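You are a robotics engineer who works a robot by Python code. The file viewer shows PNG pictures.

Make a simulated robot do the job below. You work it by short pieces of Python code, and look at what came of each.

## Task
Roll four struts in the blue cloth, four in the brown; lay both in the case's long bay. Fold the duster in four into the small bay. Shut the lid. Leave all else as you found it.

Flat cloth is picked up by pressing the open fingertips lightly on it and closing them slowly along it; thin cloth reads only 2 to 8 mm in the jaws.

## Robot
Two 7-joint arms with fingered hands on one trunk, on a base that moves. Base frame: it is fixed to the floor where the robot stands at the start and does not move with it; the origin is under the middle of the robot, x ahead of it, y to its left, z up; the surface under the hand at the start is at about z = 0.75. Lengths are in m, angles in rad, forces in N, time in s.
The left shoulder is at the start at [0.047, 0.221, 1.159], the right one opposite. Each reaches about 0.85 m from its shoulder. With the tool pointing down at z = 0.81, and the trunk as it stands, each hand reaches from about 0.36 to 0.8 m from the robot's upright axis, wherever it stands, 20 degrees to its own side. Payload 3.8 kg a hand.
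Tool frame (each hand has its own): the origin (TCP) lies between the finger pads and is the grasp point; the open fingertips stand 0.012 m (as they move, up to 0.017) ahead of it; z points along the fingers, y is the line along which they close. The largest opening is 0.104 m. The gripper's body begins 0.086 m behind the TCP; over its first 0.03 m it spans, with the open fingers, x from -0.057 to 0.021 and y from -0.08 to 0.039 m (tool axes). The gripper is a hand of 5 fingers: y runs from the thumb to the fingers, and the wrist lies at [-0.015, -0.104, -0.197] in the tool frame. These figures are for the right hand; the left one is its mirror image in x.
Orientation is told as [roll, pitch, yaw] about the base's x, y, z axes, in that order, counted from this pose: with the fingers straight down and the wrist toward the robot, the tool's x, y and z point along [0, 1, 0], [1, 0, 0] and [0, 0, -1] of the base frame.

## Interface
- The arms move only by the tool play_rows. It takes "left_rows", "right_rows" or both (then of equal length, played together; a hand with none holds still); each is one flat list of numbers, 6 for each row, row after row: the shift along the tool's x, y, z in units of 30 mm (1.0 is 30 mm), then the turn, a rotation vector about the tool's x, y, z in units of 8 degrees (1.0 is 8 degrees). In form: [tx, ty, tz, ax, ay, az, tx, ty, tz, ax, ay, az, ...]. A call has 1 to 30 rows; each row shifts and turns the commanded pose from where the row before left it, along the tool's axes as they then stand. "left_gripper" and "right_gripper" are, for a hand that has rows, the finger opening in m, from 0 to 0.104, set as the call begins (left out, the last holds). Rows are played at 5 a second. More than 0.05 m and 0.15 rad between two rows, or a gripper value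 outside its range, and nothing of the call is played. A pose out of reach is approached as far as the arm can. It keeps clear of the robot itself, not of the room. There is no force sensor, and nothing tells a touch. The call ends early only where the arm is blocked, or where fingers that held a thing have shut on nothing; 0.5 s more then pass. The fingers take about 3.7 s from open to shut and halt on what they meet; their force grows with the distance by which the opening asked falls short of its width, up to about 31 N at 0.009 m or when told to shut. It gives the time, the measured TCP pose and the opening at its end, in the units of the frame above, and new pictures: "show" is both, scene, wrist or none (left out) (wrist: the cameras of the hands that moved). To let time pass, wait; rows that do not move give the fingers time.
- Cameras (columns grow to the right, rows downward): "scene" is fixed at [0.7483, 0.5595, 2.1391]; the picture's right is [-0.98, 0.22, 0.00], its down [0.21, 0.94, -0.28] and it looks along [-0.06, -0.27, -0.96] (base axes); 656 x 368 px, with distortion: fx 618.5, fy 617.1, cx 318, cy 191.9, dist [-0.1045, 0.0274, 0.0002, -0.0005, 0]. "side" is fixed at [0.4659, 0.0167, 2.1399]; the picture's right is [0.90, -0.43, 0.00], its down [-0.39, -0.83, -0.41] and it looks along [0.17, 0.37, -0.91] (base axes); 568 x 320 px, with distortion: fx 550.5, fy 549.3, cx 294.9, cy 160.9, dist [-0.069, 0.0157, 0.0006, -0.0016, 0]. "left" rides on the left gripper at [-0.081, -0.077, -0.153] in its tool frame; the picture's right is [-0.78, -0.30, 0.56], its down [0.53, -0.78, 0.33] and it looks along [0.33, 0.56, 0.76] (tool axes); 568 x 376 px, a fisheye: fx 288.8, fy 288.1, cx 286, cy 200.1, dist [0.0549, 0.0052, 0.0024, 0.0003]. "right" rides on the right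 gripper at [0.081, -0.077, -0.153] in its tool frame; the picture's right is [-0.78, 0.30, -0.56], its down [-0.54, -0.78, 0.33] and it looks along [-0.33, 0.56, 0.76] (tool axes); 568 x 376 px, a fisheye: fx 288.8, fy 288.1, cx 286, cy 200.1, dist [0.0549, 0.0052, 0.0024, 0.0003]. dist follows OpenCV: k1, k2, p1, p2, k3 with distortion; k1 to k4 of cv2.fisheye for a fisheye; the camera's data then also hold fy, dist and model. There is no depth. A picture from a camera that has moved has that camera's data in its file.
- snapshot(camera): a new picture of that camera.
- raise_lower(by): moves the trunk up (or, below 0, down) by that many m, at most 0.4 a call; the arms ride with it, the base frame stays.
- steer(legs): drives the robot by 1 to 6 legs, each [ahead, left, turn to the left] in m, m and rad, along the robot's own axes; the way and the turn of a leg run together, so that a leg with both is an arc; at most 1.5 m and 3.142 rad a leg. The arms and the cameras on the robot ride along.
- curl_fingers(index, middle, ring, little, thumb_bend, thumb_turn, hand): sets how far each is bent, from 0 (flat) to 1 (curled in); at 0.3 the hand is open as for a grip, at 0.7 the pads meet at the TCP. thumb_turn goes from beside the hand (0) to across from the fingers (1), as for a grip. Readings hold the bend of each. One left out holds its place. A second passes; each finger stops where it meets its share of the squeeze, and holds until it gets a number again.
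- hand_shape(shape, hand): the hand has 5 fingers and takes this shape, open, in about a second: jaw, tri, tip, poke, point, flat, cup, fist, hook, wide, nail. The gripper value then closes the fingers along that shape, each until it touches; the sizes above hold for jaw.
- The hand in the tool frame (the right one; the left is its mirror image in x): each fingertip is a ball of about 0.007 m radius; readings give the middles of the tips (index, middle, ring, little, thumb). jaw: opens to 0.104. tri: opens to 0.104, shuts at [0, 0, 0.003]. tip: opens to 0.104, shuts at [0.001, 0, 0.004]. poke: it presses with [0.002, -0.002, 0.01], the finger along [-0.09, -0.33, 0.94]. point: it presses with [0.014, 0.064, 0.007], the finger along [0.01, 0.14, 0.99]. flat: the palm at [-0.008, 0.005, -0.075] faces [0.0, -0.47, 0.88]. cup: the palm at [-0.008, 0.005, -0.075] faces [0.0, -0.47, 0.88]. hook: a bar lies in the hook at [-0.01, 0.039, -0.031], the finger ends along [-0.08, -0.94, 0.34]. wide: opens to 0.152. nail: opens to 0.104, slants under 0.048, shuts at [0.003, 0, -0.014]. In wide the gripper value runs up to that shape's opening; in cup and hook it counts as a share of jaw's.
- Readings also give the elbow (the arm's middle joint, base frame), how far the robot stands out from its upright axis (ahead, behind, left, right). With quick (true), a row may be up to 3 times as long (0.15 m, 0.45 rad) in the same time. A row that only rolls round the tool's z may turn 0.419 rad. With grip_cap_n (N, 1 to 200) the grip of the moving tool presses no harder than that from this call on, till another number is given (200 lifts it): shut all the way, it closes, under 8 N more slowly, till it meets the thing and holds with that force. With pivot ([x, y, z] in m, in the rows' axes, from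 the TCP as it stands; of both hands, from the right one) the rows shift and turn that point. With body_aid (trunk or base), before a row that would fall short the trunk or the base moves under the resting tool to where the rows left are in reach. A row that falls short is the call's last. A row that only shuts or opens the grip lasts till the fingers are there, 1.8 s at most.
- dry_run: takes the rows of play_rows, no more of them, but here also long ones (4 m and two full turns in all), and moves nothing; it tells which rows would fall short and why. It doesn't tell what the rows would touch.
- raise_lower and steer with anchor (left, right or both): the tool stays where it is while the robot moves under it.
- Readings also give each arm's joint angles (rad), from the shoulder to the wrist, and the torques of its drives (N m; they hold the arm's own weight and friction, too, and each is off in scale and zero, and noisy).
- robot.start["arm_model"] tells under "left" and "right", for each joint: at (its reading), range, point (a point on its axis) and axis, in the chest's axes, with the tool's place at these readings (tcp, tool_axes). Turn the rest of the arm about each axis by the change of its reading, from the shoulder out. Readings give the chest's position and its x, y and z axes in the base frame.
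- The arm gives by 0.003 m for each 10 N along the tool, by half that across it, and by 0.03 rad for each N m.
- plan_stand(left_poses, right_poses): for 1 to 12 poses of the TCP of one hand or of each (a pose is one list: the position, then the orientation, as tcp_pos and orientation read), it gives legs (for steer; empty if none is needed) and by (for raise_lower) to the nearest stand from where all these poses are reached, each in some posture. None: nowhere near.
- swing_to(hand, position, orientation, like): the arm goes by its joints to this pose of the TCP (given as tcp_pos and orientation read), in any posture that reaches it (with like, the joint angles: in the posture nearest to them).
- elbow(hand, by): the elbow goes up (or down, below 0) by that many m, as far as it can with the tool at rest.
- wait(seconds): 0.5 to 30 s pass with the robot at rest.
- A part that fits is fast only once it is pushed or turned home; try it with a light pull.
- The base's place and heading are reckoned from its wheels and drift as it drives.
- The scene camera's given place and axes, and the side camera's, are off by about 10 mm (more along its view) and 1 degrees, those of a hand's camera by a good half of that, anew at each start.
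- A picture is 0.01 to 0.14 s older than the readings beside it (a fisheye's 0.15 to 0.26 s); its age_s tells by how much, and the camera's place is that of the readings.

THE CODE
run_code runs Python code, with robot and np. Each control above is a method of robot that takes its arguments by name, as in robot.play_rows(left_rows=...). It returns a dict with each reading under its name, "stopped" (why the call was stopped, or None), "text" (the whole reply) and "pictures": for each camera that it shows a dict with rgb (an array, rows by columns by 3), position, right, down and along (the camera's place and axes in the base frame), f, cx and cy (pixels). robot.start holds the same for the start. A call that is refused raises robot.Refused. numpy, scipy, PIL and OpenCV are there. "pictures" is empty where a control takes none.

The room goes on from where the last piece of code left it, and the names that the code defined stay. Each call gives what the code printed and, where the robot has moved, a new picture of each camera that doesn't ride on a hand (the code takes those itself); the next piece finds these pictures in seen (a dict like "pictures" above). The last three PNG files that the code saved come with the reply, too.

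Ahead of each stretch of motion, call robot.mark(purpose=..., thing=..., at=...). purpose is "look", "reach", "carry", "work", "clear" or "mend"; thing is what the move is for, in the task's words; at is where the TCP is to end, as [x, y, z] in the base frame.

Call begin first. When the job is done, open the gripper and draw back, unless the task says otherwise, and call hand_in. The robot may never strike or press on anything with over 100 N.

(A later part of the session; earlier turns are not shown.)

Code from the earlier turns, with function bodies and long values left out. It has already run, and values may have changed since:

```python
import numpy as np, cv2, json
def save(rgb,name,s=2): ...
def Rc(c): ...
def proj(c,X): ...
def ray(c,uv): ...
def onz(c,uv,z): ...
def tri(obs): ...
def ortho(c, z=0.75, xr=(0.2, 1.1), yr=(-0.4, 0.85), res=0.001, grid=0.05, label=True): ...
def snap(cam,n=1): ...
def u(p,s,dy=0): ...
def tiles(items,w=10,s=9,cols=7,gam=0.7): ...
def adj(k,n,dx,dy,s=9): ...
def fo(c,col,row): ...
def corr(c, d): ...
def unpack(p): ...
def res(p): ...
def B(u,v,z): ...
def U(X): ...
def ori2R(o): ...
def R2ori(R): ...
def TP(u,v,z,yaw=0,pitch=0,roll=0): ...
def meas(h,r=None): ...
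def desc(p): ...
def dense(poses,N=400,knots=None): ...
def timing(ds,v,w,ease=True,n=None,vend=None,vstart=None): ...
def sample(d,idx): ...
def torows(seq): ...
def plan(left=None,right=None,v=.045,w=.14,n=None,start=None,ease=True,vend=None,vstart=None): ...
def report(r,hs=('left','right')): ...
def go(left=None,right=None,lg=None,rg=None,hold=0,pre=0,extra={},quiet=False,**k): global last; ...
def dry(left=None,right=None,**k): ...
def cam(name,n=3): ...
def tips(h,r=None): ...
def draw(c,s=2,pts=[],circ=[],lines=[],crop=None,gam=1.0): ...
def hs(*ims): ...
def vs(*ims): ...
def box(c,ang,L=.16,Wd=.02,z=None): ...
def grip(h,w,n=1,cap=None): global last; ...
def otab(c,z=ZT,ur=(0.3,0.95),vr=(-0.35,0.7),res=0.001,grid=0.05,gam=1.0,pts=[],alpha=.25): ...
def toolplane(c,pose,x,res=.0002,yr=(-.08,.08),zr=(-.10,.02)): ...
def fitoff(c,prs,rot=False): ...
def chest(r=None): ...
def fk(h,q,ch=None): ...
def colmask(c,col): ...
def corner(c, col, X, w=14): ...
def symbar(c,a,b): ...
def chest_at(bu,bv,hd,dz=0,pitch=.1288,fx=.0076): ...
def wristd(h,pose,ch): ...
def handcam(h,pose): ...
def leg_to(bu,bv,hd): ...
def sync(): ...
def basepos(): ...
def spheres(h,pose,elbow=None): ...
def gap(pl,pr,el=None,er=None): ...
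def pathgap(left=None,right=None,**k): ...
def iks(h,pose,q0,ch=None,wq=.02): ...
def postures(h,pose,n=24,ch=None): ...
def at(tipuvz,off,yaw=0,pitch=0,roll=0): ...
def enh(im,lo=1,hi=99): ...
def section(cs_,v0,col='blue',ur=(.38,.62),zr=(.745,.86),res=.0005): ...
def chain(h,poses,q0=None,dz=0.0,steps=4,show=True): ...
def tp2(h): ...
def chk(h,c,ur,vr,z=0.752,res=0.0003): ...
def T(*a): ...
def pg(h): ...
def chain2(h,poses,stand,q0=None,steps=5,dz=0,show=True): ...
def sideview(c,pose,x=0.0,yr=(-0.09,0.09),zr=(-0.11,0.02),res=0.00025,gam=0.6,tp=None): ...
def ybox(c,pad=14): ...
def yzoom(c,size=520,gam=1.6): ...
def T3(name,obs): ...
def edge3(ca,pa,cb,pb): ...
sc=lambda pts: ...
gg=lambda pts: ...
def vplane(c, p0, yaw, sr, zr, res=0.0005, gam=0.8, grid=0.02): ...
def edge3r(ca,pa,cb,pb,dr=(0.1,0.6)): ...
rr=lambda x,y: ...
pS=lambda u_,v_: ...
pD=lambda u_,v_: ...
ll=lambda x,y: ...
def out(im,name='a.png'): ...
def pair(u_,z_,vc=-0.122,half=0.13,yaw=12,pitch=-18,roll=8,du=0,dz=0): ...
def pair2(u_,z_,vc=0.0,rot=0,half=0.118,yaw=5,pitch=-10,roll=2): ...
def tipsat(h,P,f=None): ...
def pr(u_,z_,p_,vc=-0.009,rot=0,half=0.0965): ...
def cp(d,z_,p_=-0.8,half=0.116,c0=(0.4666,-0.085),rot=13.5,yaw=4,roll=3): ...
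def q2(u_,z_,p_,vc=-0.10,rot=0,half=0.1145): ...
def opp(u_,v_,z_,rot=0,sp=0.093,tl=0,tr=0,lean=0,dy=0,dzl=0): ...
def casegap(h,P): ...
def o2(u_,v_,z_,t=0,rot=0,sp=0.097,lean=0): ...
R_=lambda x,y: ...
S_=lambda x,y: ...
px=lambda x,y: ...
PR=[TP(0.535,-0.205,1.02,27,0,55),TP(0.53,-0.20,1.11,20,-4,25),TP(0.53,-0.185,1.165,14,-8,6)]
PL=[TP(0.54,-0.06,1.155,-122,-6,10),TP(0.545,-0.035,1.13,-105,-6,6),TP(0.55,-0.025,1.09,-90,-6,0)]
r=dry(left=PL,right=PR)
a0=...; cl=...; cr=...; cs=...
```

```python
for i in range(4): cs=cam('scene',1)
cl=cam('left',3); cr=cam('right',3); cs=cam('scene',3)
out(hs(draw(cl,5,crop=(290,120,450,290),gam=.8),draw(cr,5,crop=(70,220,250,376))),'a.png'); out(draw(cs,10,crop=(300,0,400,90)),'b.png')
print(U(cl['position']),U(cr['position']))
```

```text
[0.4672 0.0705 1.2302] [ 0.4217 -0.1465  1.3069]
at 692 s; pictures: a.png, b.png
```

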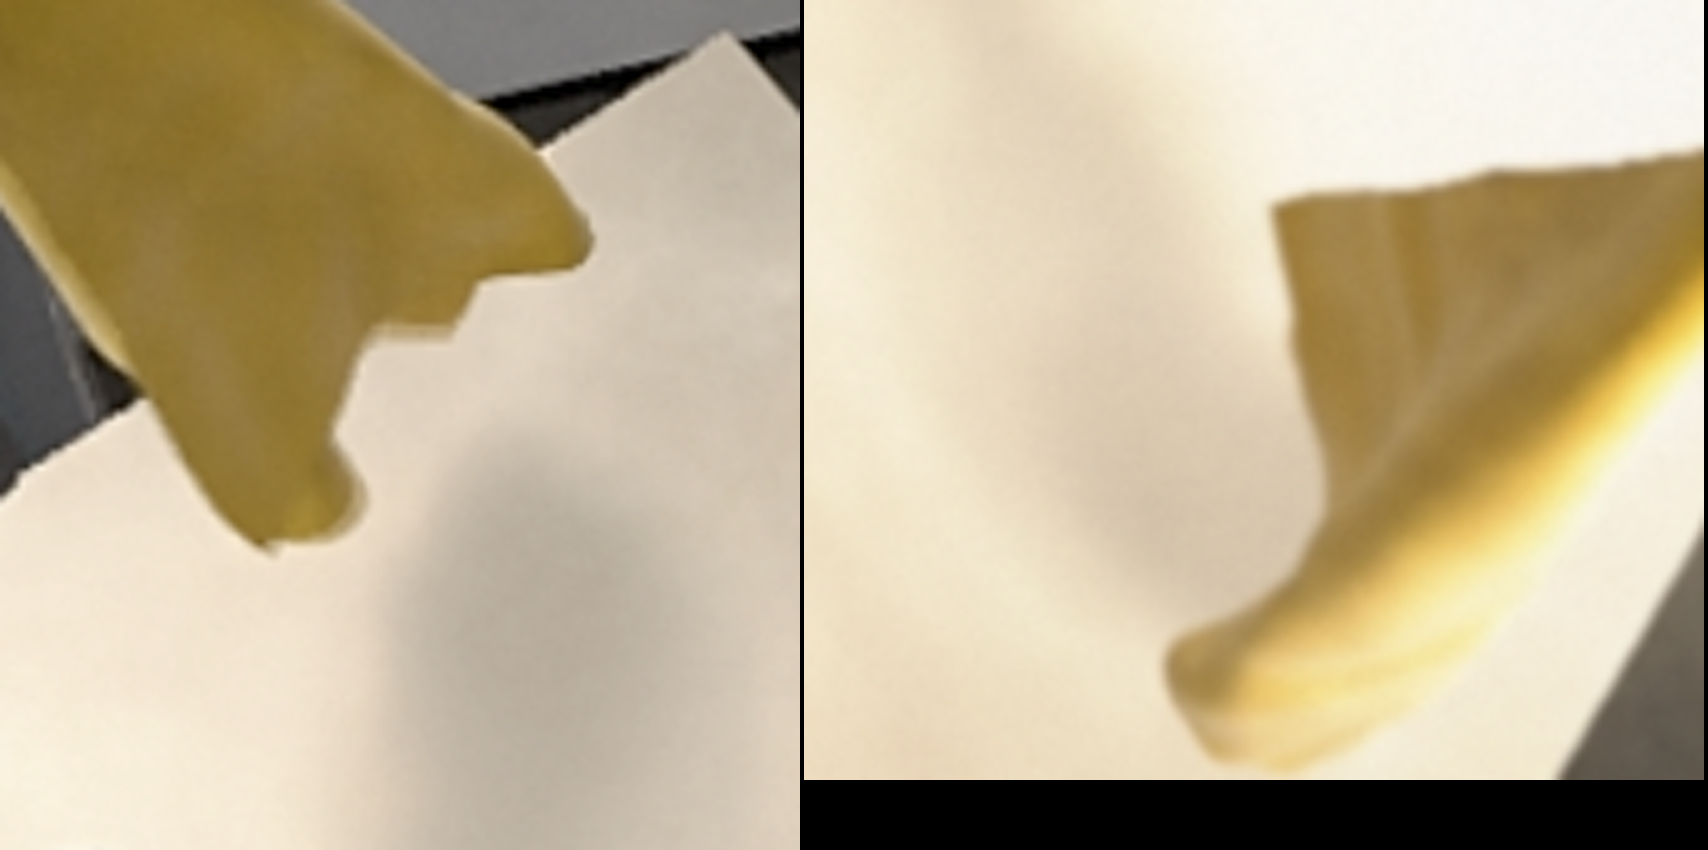

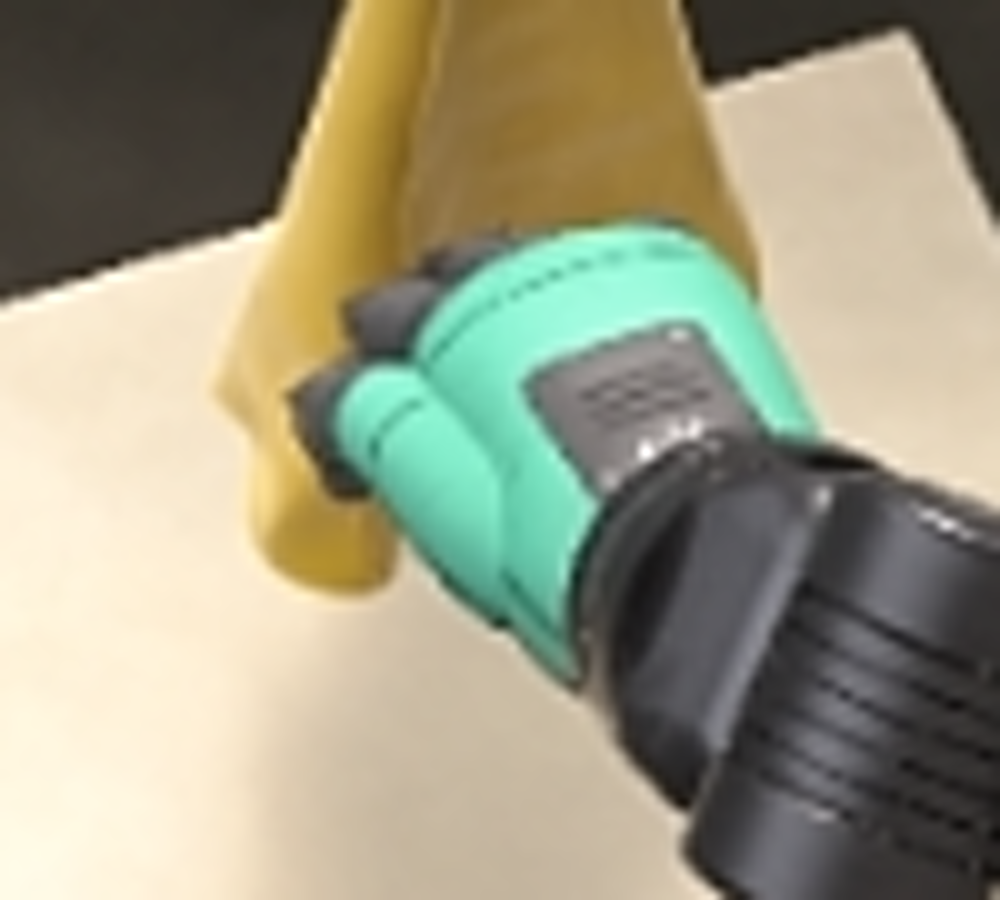

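```python
X=T3('TR',[(cl,(343.5,229.5)),(cr,(163.5,260.5))]); print(np.linalg.norm(X-meas('right')[0]))
T3('cone',[(cl,(408,168)),(cr,(152,370))])
PL=[TP(0.56,0.02,1.03,-72,-4,-15),TP(0.565,0.03,0.96,-48,0,-50),TP(0.57,-0.02,0.915,-30,0,-85)]
a=chain('left',PL+[TP(0.545,-0.14,0.915,-28,0,-92)]); print(pathgap(left=PL))
r=dry(left=PL+[TP(0.545,-0.14,0.915,-28,0,-92)]); print(r['text'][:40])
for P in PL: print(casegap('left',P))
```

```text
TR [ 0.5566 -0.1045  0.9296] [[-1.4  0.4]
 [-0.9  1. ]]
0.2496544328794715
cone [ 0.4439 -0.1864  0.8511] [[ 0.8 -0.2]
 [ 0.7 -0.6]]
l [0.56 0.02 1.03] err 0.0000 [ 1.89  0.82 -1.72  1.39  2.37 -1.21 -0.74] elb [0.293 0.302 1.199] wr [0.586 0.152 1.209]
l [0.565 0.03  0.96 ] err 0.0001 [ 1.63  0.78 -1.73  1.12  2.69 -1.23 -0.51] elb [0.302 0.294 1.141] wr [0.615 0.215 1.075]
l [ 0.57  -0.02   0.915] err 0.0002 [ 1.07  0.7  -1.25  1.04  2.85 -1.12 -0.37] elb [0.277 0.275 1.028] wr [0.578 0.203 0.917]
l [ 0.545 -0.14   0.915] err 0.0001 [ 0.95  0.57 -1.19  1.22  2.85 -0.84 -0.35] elb [0.274 0.242 0.992] wr [0.545 0.083 0.893]
((0.114, (6, 2)), 0)
18 rows: every row is in reach
left fingertips at the last pose, as now bent (base frame): [[0.585, -0.096, 0.92], [0.585, -0.097, 0.903], [0.587, -0.094, 0.886], [0.593, -0.084, 0.871], [0.524, -0.071, 0.914]]
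every row is in reach
left fingertips at
{'front': (0.212, 1), 'right': (0.212, 1), 'back': (0.342, 3), 'div': (0.331, 4), 'floor': (0.281, 1), 'lid': (0.278, 7)}
{'front': (0.117, 3), 'right': (0.117, 3), 'back': (0.279, 6), 'div': (0.213, 10), 'floor': (0.186, 3), 'lid': (0.235, 10)}
{'front': (0.065, 6), 'right': (0.065, 6), 'back': (0.249, 6), 'div': (0.107, 10), 'floor': (0.128, 7), 'lid': (0.247, 6)}
at 694 s; pictures: scene, side
```

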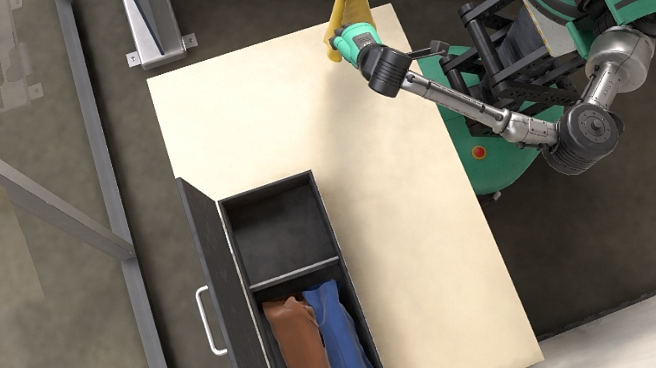

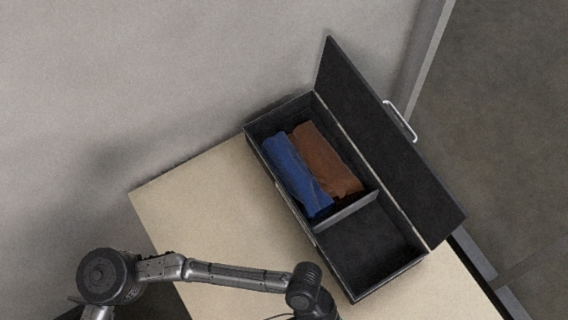

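```python
PL=[TP(0.565,0.015,1.04,-72,-4,-15),TP(0.575,0.015,0.985,-46,0,-52),TP(0.578,-0.04,0.945,-26,0,-88)]
r=dry(left=PL); print(r['text'][:30])
robot.mark(purpose='reach',thing='duster',at=list(B(0.55,-0.125,0.94)))
go(left=PL,lg=0.045,w=.12,hold=1)
ims=[]
cl=cam('left',1); cr=cam('right',1); cs=cam('scene',1)
out(hs(draw(cl,1.6),draw(cr,1.6)),'a.png'); out(draw(cs,8,crop=(290,0,420,110)),'b.png')
```

```text
14 rows: every row is in reach
left fingertips at the last pose, as now bent (base frame): [[0.608, 0.008, 0.95], [0.608, 0.008, 0.933], [0.611, 0.012, 0.916], [0.617, 0.023, 0.902], [0.546, 0.031, 0.944]]
every row is in reach
left fin
rows 17 t=700.2 stopped=None
  left uvz [ 0.5781 -0.0398  0.944 ] yaw -25.9 pitch 0.0 roll -88.0 | err(mm) [ 0.1  0.2 -1. ] w 0.0447 elbow [0.258 0.269 0.995] q [0.885, 0.653, -0.876, 1.178, 2.571, -1.037, -0.154]
at 700 s; pictures: scene, side, a.png, b.png
```

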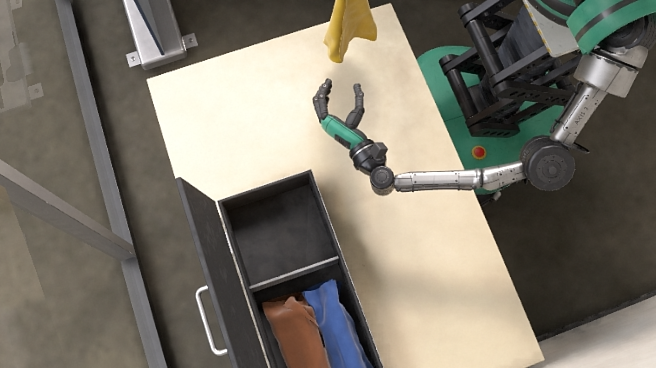

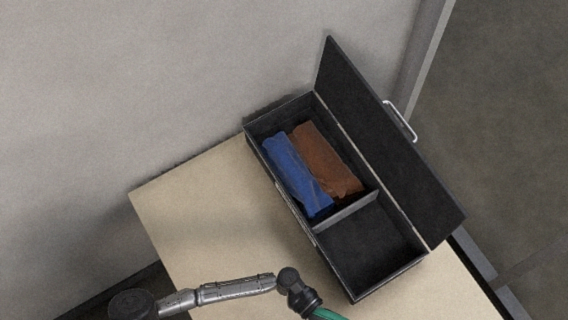

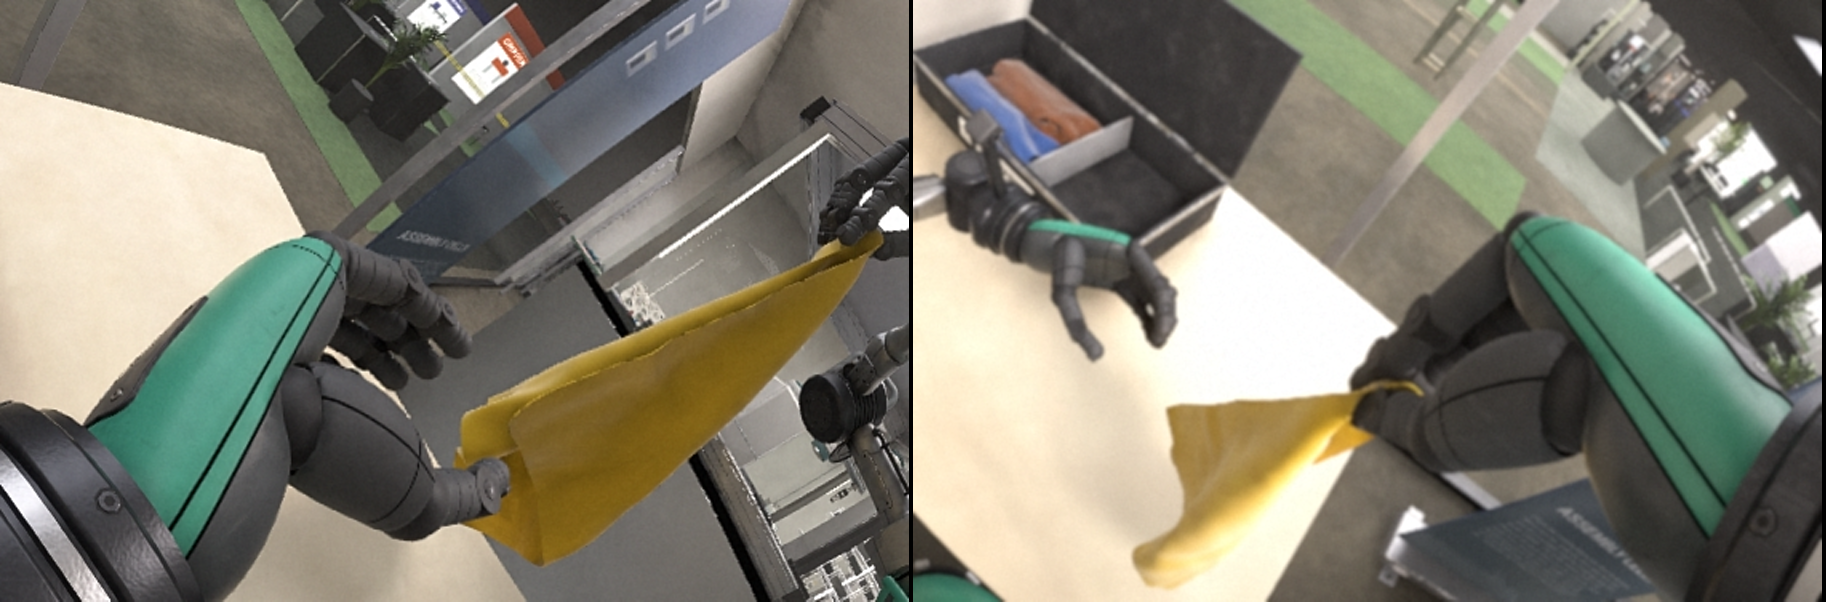

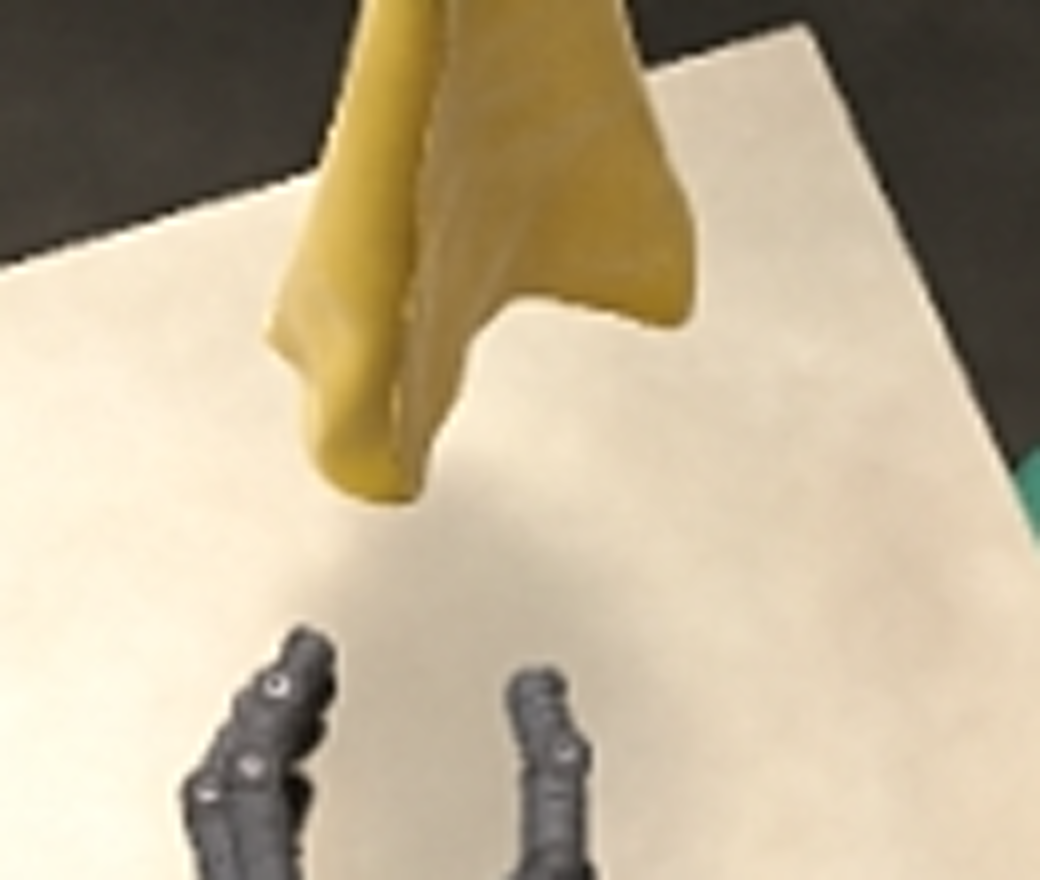

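```python
for i in range(3): cs=cam('scene',1)
cl=cam('left',2); cr=cam('right',2); cs=cam('scene',2)
out(hs(draw(cl,7,crop=(265,210,405,360),gam=.75),draw(cr,6,crop=(120,230,260,376))),'a.png'); out(draw(cs,14,crop=(315,0,385,75)),'b.png')
```

```text
at 703 s; pictures: a.png, b.png
```

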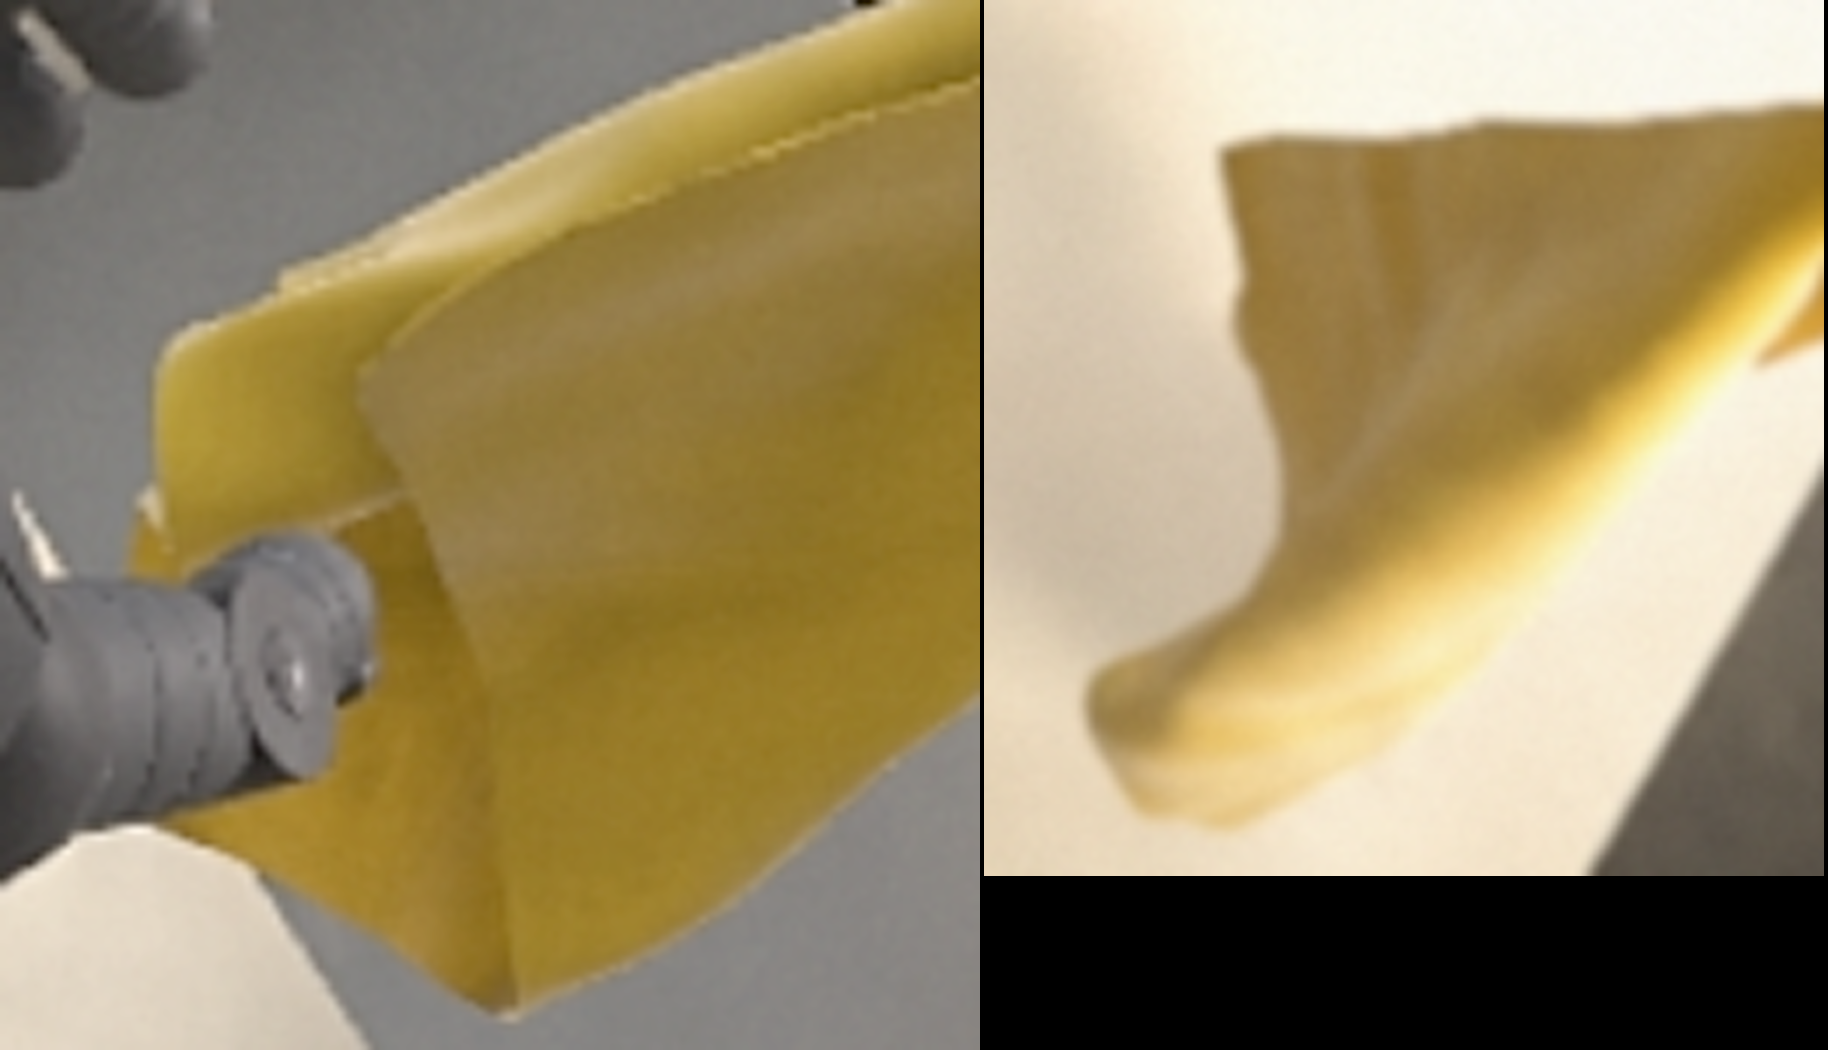

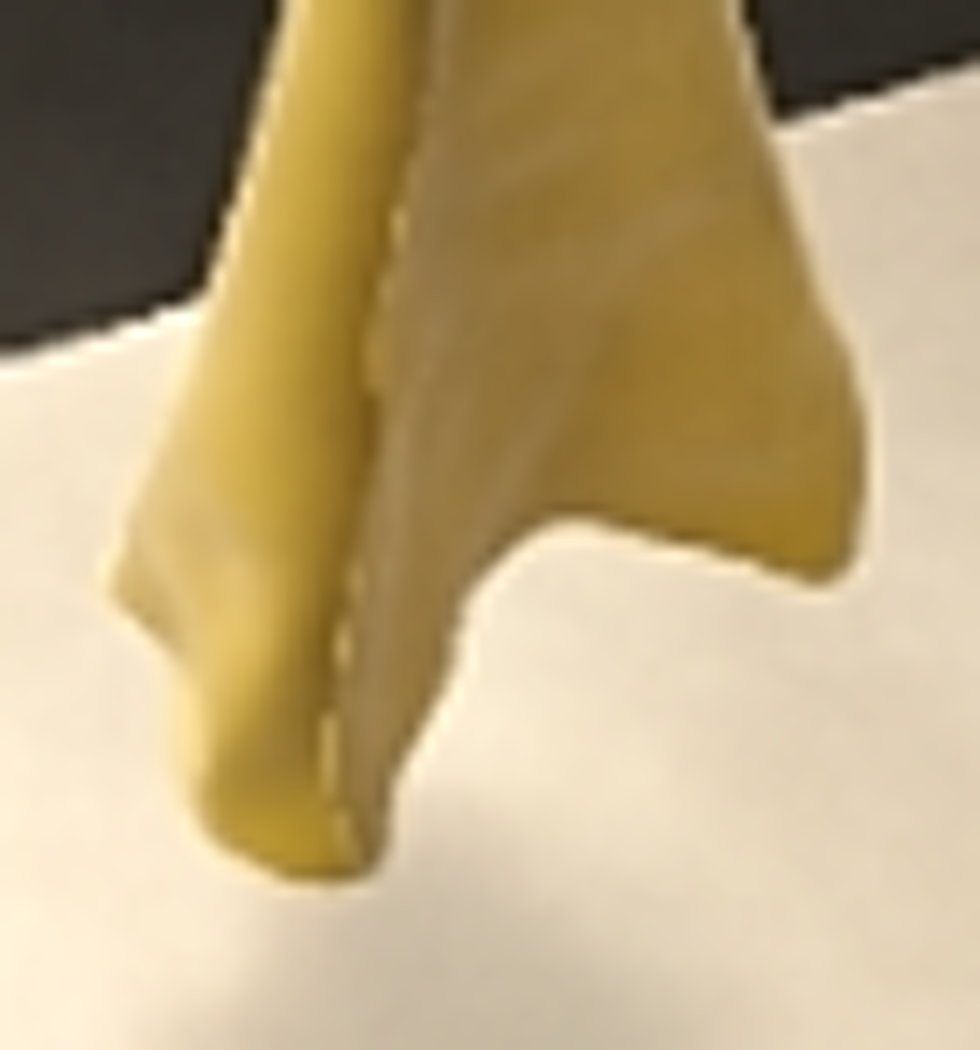

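```python
L_=lambda x,y:(265+x/7-.5,210+y/7-.5); R_=lambda x,y:(120+(x-984)/6-.5,230+y/6-.5); S_=lambda x,y:(315+x/14-.5,y/14-.5)
X=T3('TR l+r',[(cl,L_(358,385)),(cr,R_(1222,150))]); print(np.linalg.norm(X-meas('right')[0]))
X=T3('TR l+r+s',[(cl,L_(358,385)),(cr,R_(1222,150)),(cs,S_(368,872))])
T3('cone bottom',[(cl,L_(160,375)),(cs,S_(290,878))])
T3('BL',[(cl,L_(283,280)),(cs,S_(108,590))])
T3('near cone',[(cl,L_(512,1018)),(cr,R_(1095,700)),(cs,S_(835,578))])
def match(c1,p1,c2,poly):
    best=None
    P=np.concatenate([np.linspace(a,b,30) for a,b in zip(poly[:-1],poly[1:])])
    for q in P:
        X,res=tri([(c1,p1),(c2,tuple(q))]); e=np.abs(res).sum()
        if best is None or e<best[0]: best=(e,U(X).round(4))
    return best
side=np.array([L_(358,385),L_(440,300),L_(570,230),L_(770,155),L_(980,75)]); bot=np.array([L_(358,385),L_(410,490),L_(470,620),L_(500,750),L_(515,1000)])
for p in ((1290,137),(1400,137),(1490,122),(1640,122)): print('side',match(cr,R_(*p),cl,side))
for p in ((1242,270),(1245,360),(1280,480),(1260,580)): print('bot',match(cr,R_(*p),cl,bot))
```

```text
TR l+r [ 0.5583 -0.095   0.933 ] [[-0.3 -1.6]
 [-0.8  0.6]]
0.24988778047467047
TR l+r+s [ 0.5578 -0.0971  0.9339] [[ 1.6 -2.2]
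 [ 0.2  1.6]
 [ 0.2  1.3]]
cone bottom [ 0.5661 -0.1194  0.8984] [[ 3.   2.8]
 [-1.6  0.9]]
BL [ 0.5717 -0.1811  0.8939] [[ 0.2  0.1]
 [-0.1  0.1]]
near cone [ 0.4537 -0.1504  0.8759] [[-0.  -3.3]
 [-0.5  1.5]
 [ 0.8  1.1]]
side (np.float64(0.0), array([ 0.5577, -0.1086,  0.9704]))
side (np.float64(8.7), array([ 0.5507, -0.1278,  1.0132]))
side (np.float64(25.5), array([ 0.5558, -0.1377,  1.0158]))
side (np.float64(47.8), array([ 0.5621, -0.1574,  1.02  ]))
bot (np.float64(0.0), array([ 0.5448, -0.1154,  0.9226]))
bot (np.float64(0.30000000000000004), array([ 0.5312, -0.1285,  0.9156]))
bot (np.float64(0.4), array([ 0.5179, -0.1514,  0.9043]))
bot (np.float64(0.0), array([ 0.4987, -0.1619,  0.8949]))
at 703 s; pictures: none, as the robot has not moved
```

```python
go(left=[TP(0.562,-0.072,0.946,-31,0,-90),TP(0.5465,-0.098,0.946,-32,0,-90),TP(0.539,-0.110,0.946,-32,0,-90)],lg=0.026,v=.014,hold=1)
cl=cam('left',1); cr=cam('right',1); cs=cam('scene',1)
print(np.round(tipsat('left',meas('left')),4).tolist())
out(hs(draw(cl,5,crop=(230,170,400,340),gam=.75),draw(cr,6,crop=(100,190,250,330))),'a.png'); out(draw(cs,12,crop=(305,0,385,85)),'b.png')
```

```text
rows 7 t=706.7 stopped=None
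  left uvz [ 0.5389 -0.1104  0.9452] yaw -31.8 pitch 0.1 roll -89.9 | err(mm) [-0.1 -0.4 -0.8] w 0.0267 elbow [0.253 0.24  0.967] q [0.791, 0.536, -0.794, 1.292, 2.405, -1.018, -0.054]
[[0.5542, -0.1242, 0.9516], [0.5534, -0.1247, 0.9339], [0.5568, -0.1211, 0.9187], [0.5649, -0.1125, 0.9024], [0.5197, -0.102, 0.9452]]
at 707 s; pictures: scene, side, a.png, b.png
```

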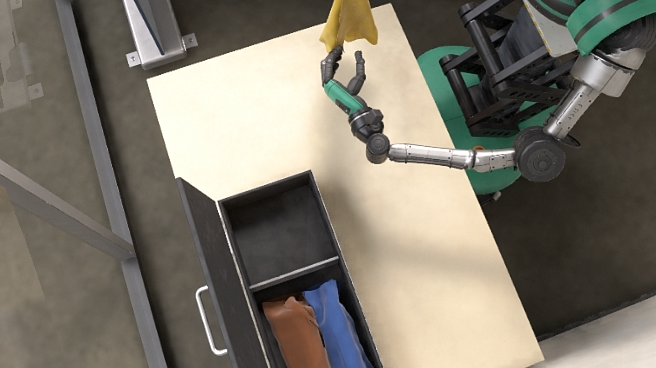

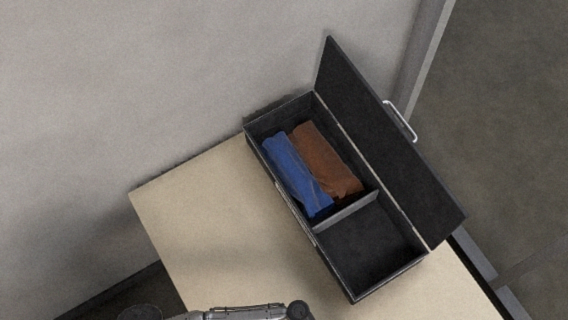

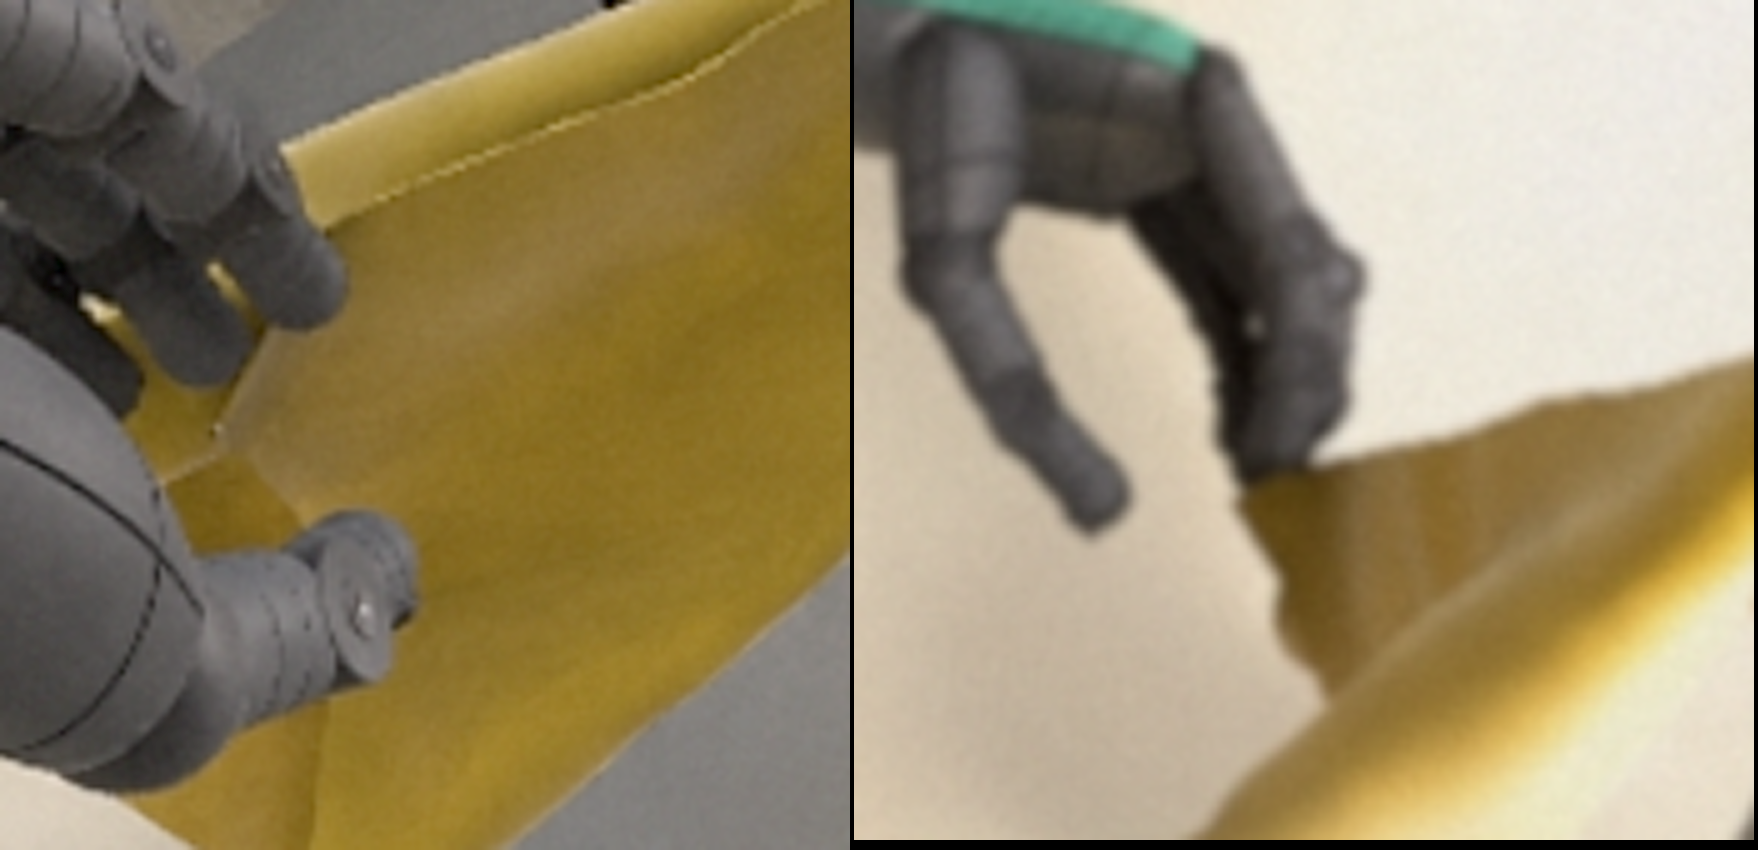

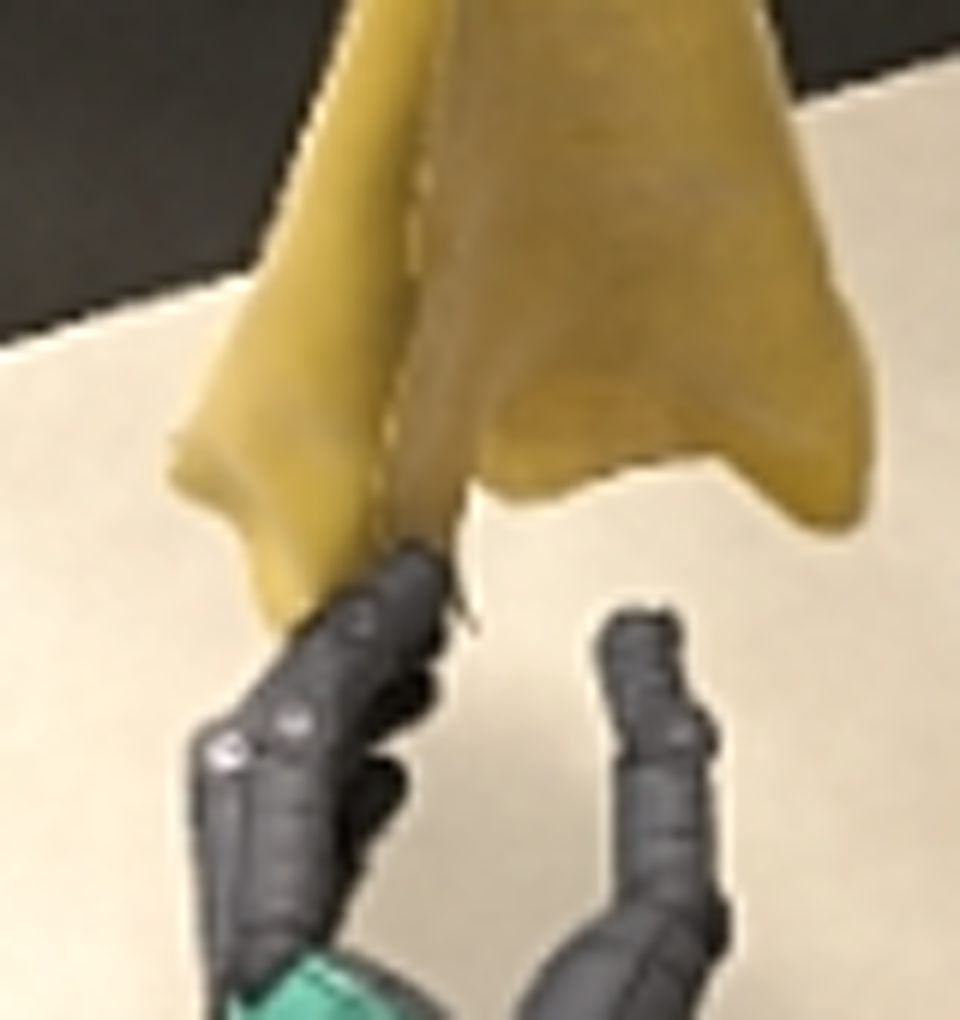

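```python
robot.mark(purpose='mend',thing='duster',at=list(B(0.547,-0.108,0.945)))
go(left=[TP(0.557,-0.083,0.946,-32,0,-90),TP(0.5675,-0.077,0.9455,-32,0,-90)],lg=0.033,v=.012,hold=1)
for i in range(6): cs=cam('scene',1)
cl=cam('left',1); cr=cam('right',1); cs=cam('scene',1)
out(hs(draw(cl,7,crop=(245,190,385,340),gam=.75),draw(cr,6,crop=(100,190,250,330))),'a.png'); out(draw(cs,12,crop=(305,0,385,85)),'b.png')
```

```text
rows 5 t=708.0 stopped=None
  left uvz [ 0.5677 -0.0772  0.9446] yaw -31.8 pitch 0.1 roll -89.9 | err(mm) [ 0.2 -0.2 -0.9] w 0.0327 elbow [0.269 0.232 0.977] q [0.86, 0.503, -0.764, 1.108, 2.416, -1.148, -0.087]
at 708 s; pictures: scene, side, a.png, b.png
```

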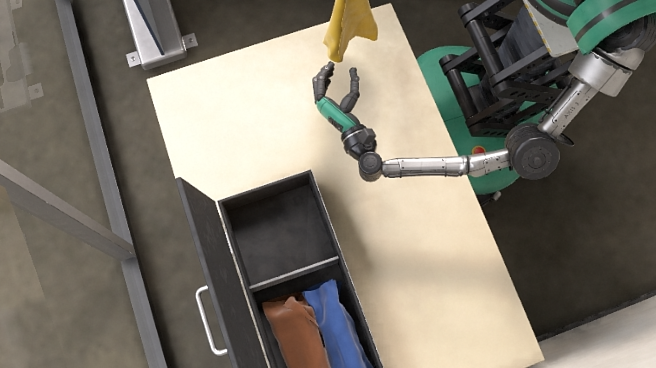

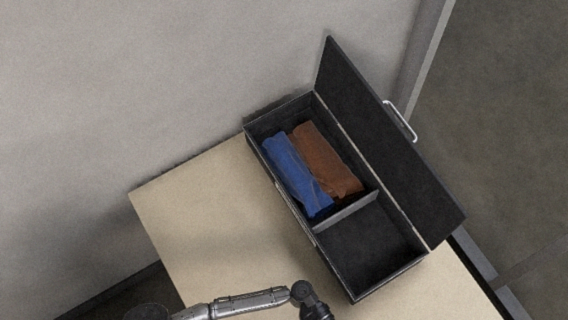

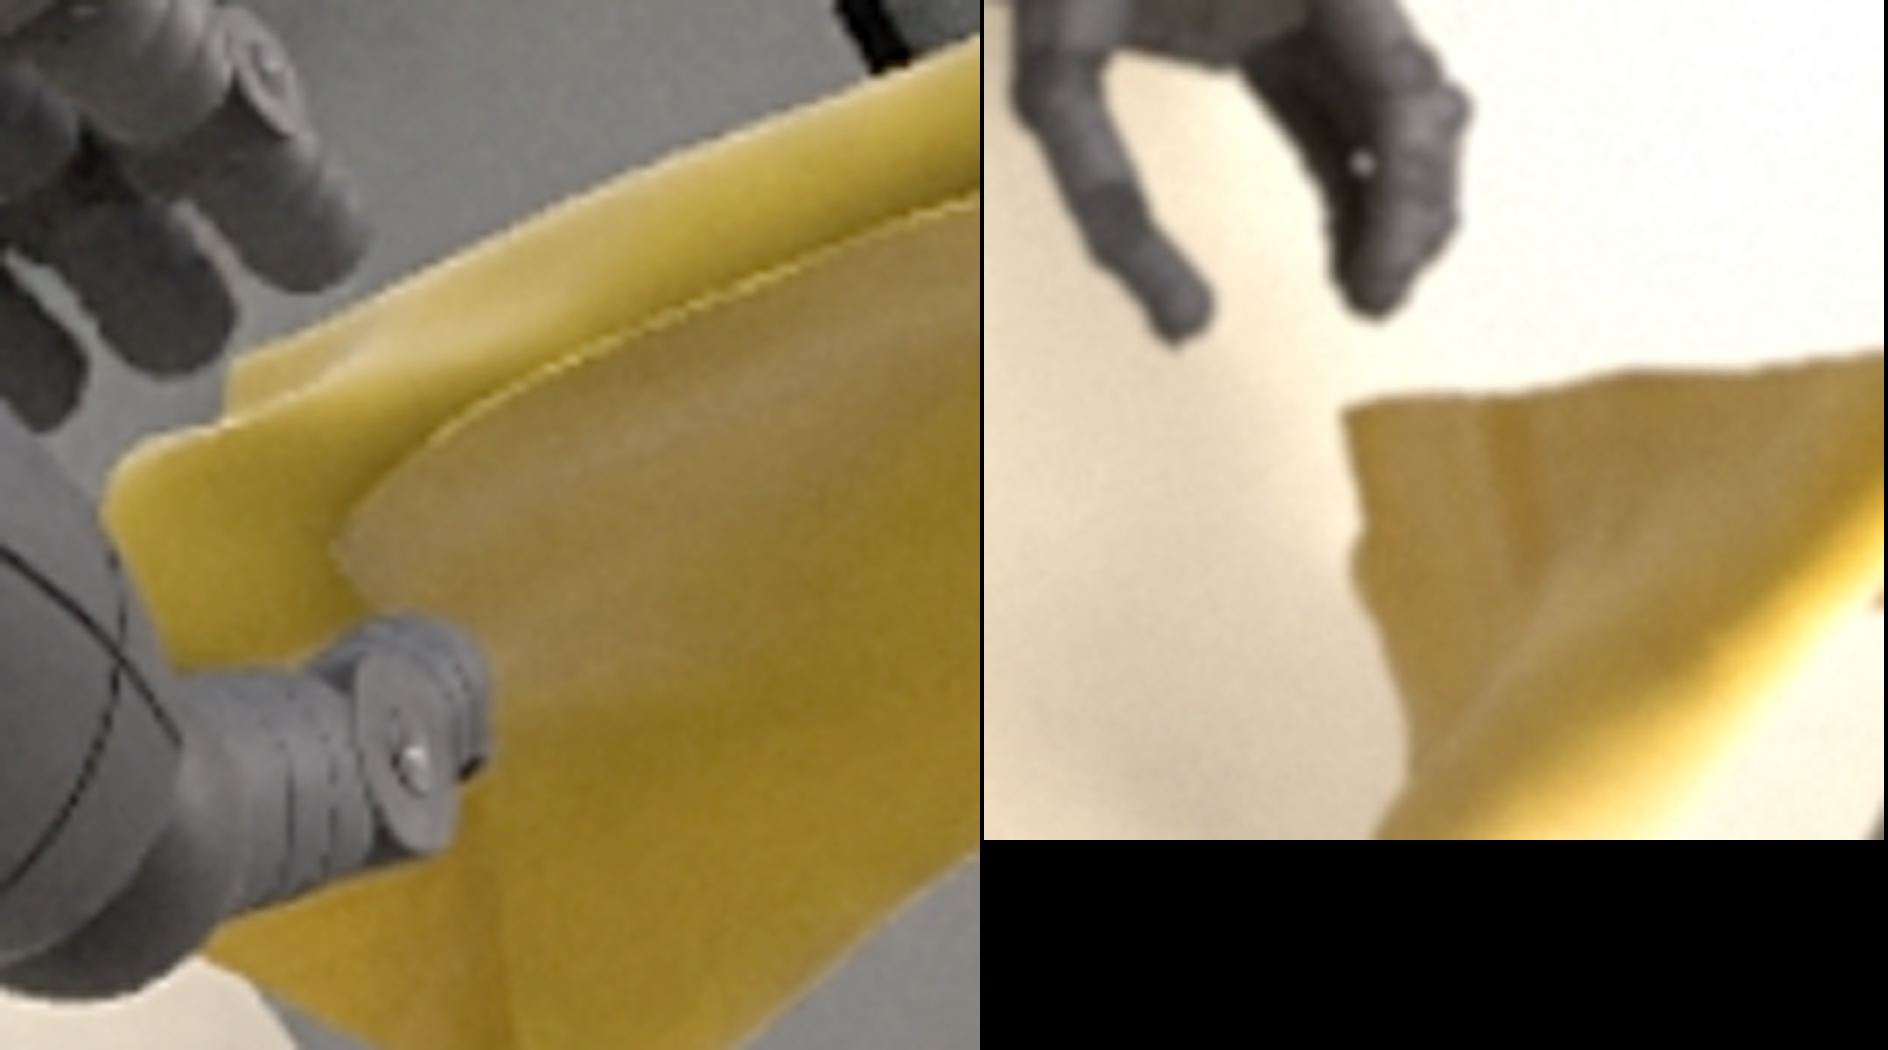

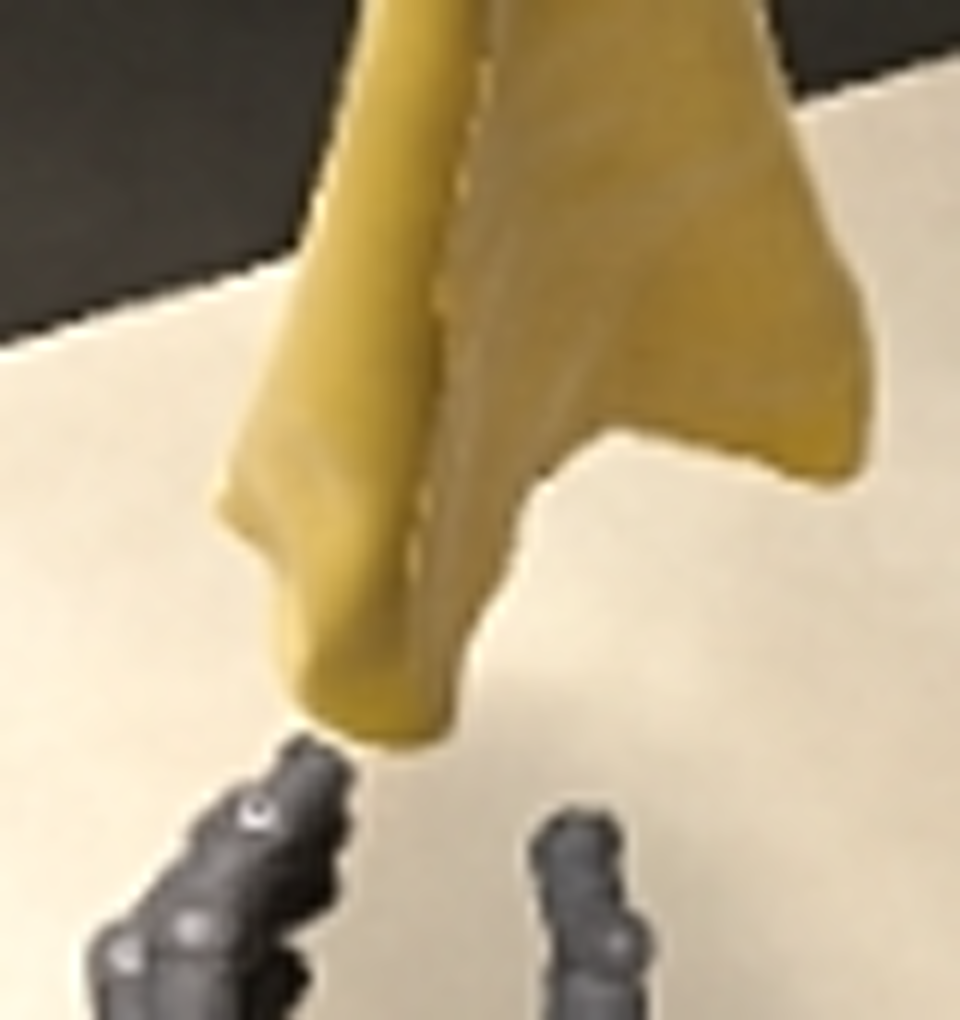

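```python
cl=cam('left',2); cr=cam('right',2); cs=cam('scene',3)
L_=lambda x,y:(245+x/7-.5,190+y/7-.5); R_=lambda x,y:(100+(x-984)/6-.5,190+y/6-.5); S_=lambda x,y:(305+x/12-.5,y/12-.5)
T3('index r+s',[(cr,R_(1383,280)),(cs,S_(315,768))]); T3('thumb r+s',[(cr,R_(1180,305)),(cs,S_(578,850))])
T3('corner r+s',[(cr,R_(1342,410)),(cs,S_(440,737))]); T3('corner l+r',[(cl,L_(335,548)),(cr,R_(1342,410))]); T3('corner l+s',[(cl,L_(335,548)),(cs,S_(440,737))])
print(np.round(tipsat('left',meas('left')),4).tolist())
side=np.array([L_(335,548),L_(430,440),L_(540,375),L_(760,280),L_(980,200)])
for p in ((1380,398),(1420,393),(1470,395)): print('side',match(cr,R_(*p),cl,side))
tp=[B(*t) for t in tipsat('left',meas('left'))]
out(hs(draw(cr,6,crop=(100,190,250,330),circ=tp),draw(cs,12,crop=(305,15,385,85),circ=tp)),'a.png')
```

```text
index r+s [ 0.5803 -0.0906  0.9542] [[ 3.  -0.2]
 [ 1.6  0.9]]
thumb r+s [ 0.5432 -0.062   0.9541] [[ 1.2 -0.1]
 [ 0.7  0.3]]
corner r+s [ 0.5555 -0.0996  0.9369] [[ 0.9 -0.1]
 [ 0.5  0.3]]
corner l+r [ 0.5545 -0.0977  0.9321] [[-0.5 -2.5]
 [-1.2  0.8]]
corner l+s [ 0.5529 -0.105   0.9275] [[-1.2 -1.4]
 [ 0.6 -0.2]]
[[0.5847, -0.0928, 0.9506], [0.5854, -0.0926, 0.9335], [0.5872, -0.09, 0.9169], [0.5961, -0.0803, 0.9007], [0.5457, -0.0665, 0.9448]]
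side (np.float64(0.1), array([ 0.5568, -0.1049,  0.9522]))
side (np.float64(0.1), array([ 0.5528, -0.1132,  0.9793]))
side (np.float64(3.3), array([ 0.5472, -0.1227,  1.0056]))
at 711 s; pictures: a.png
```

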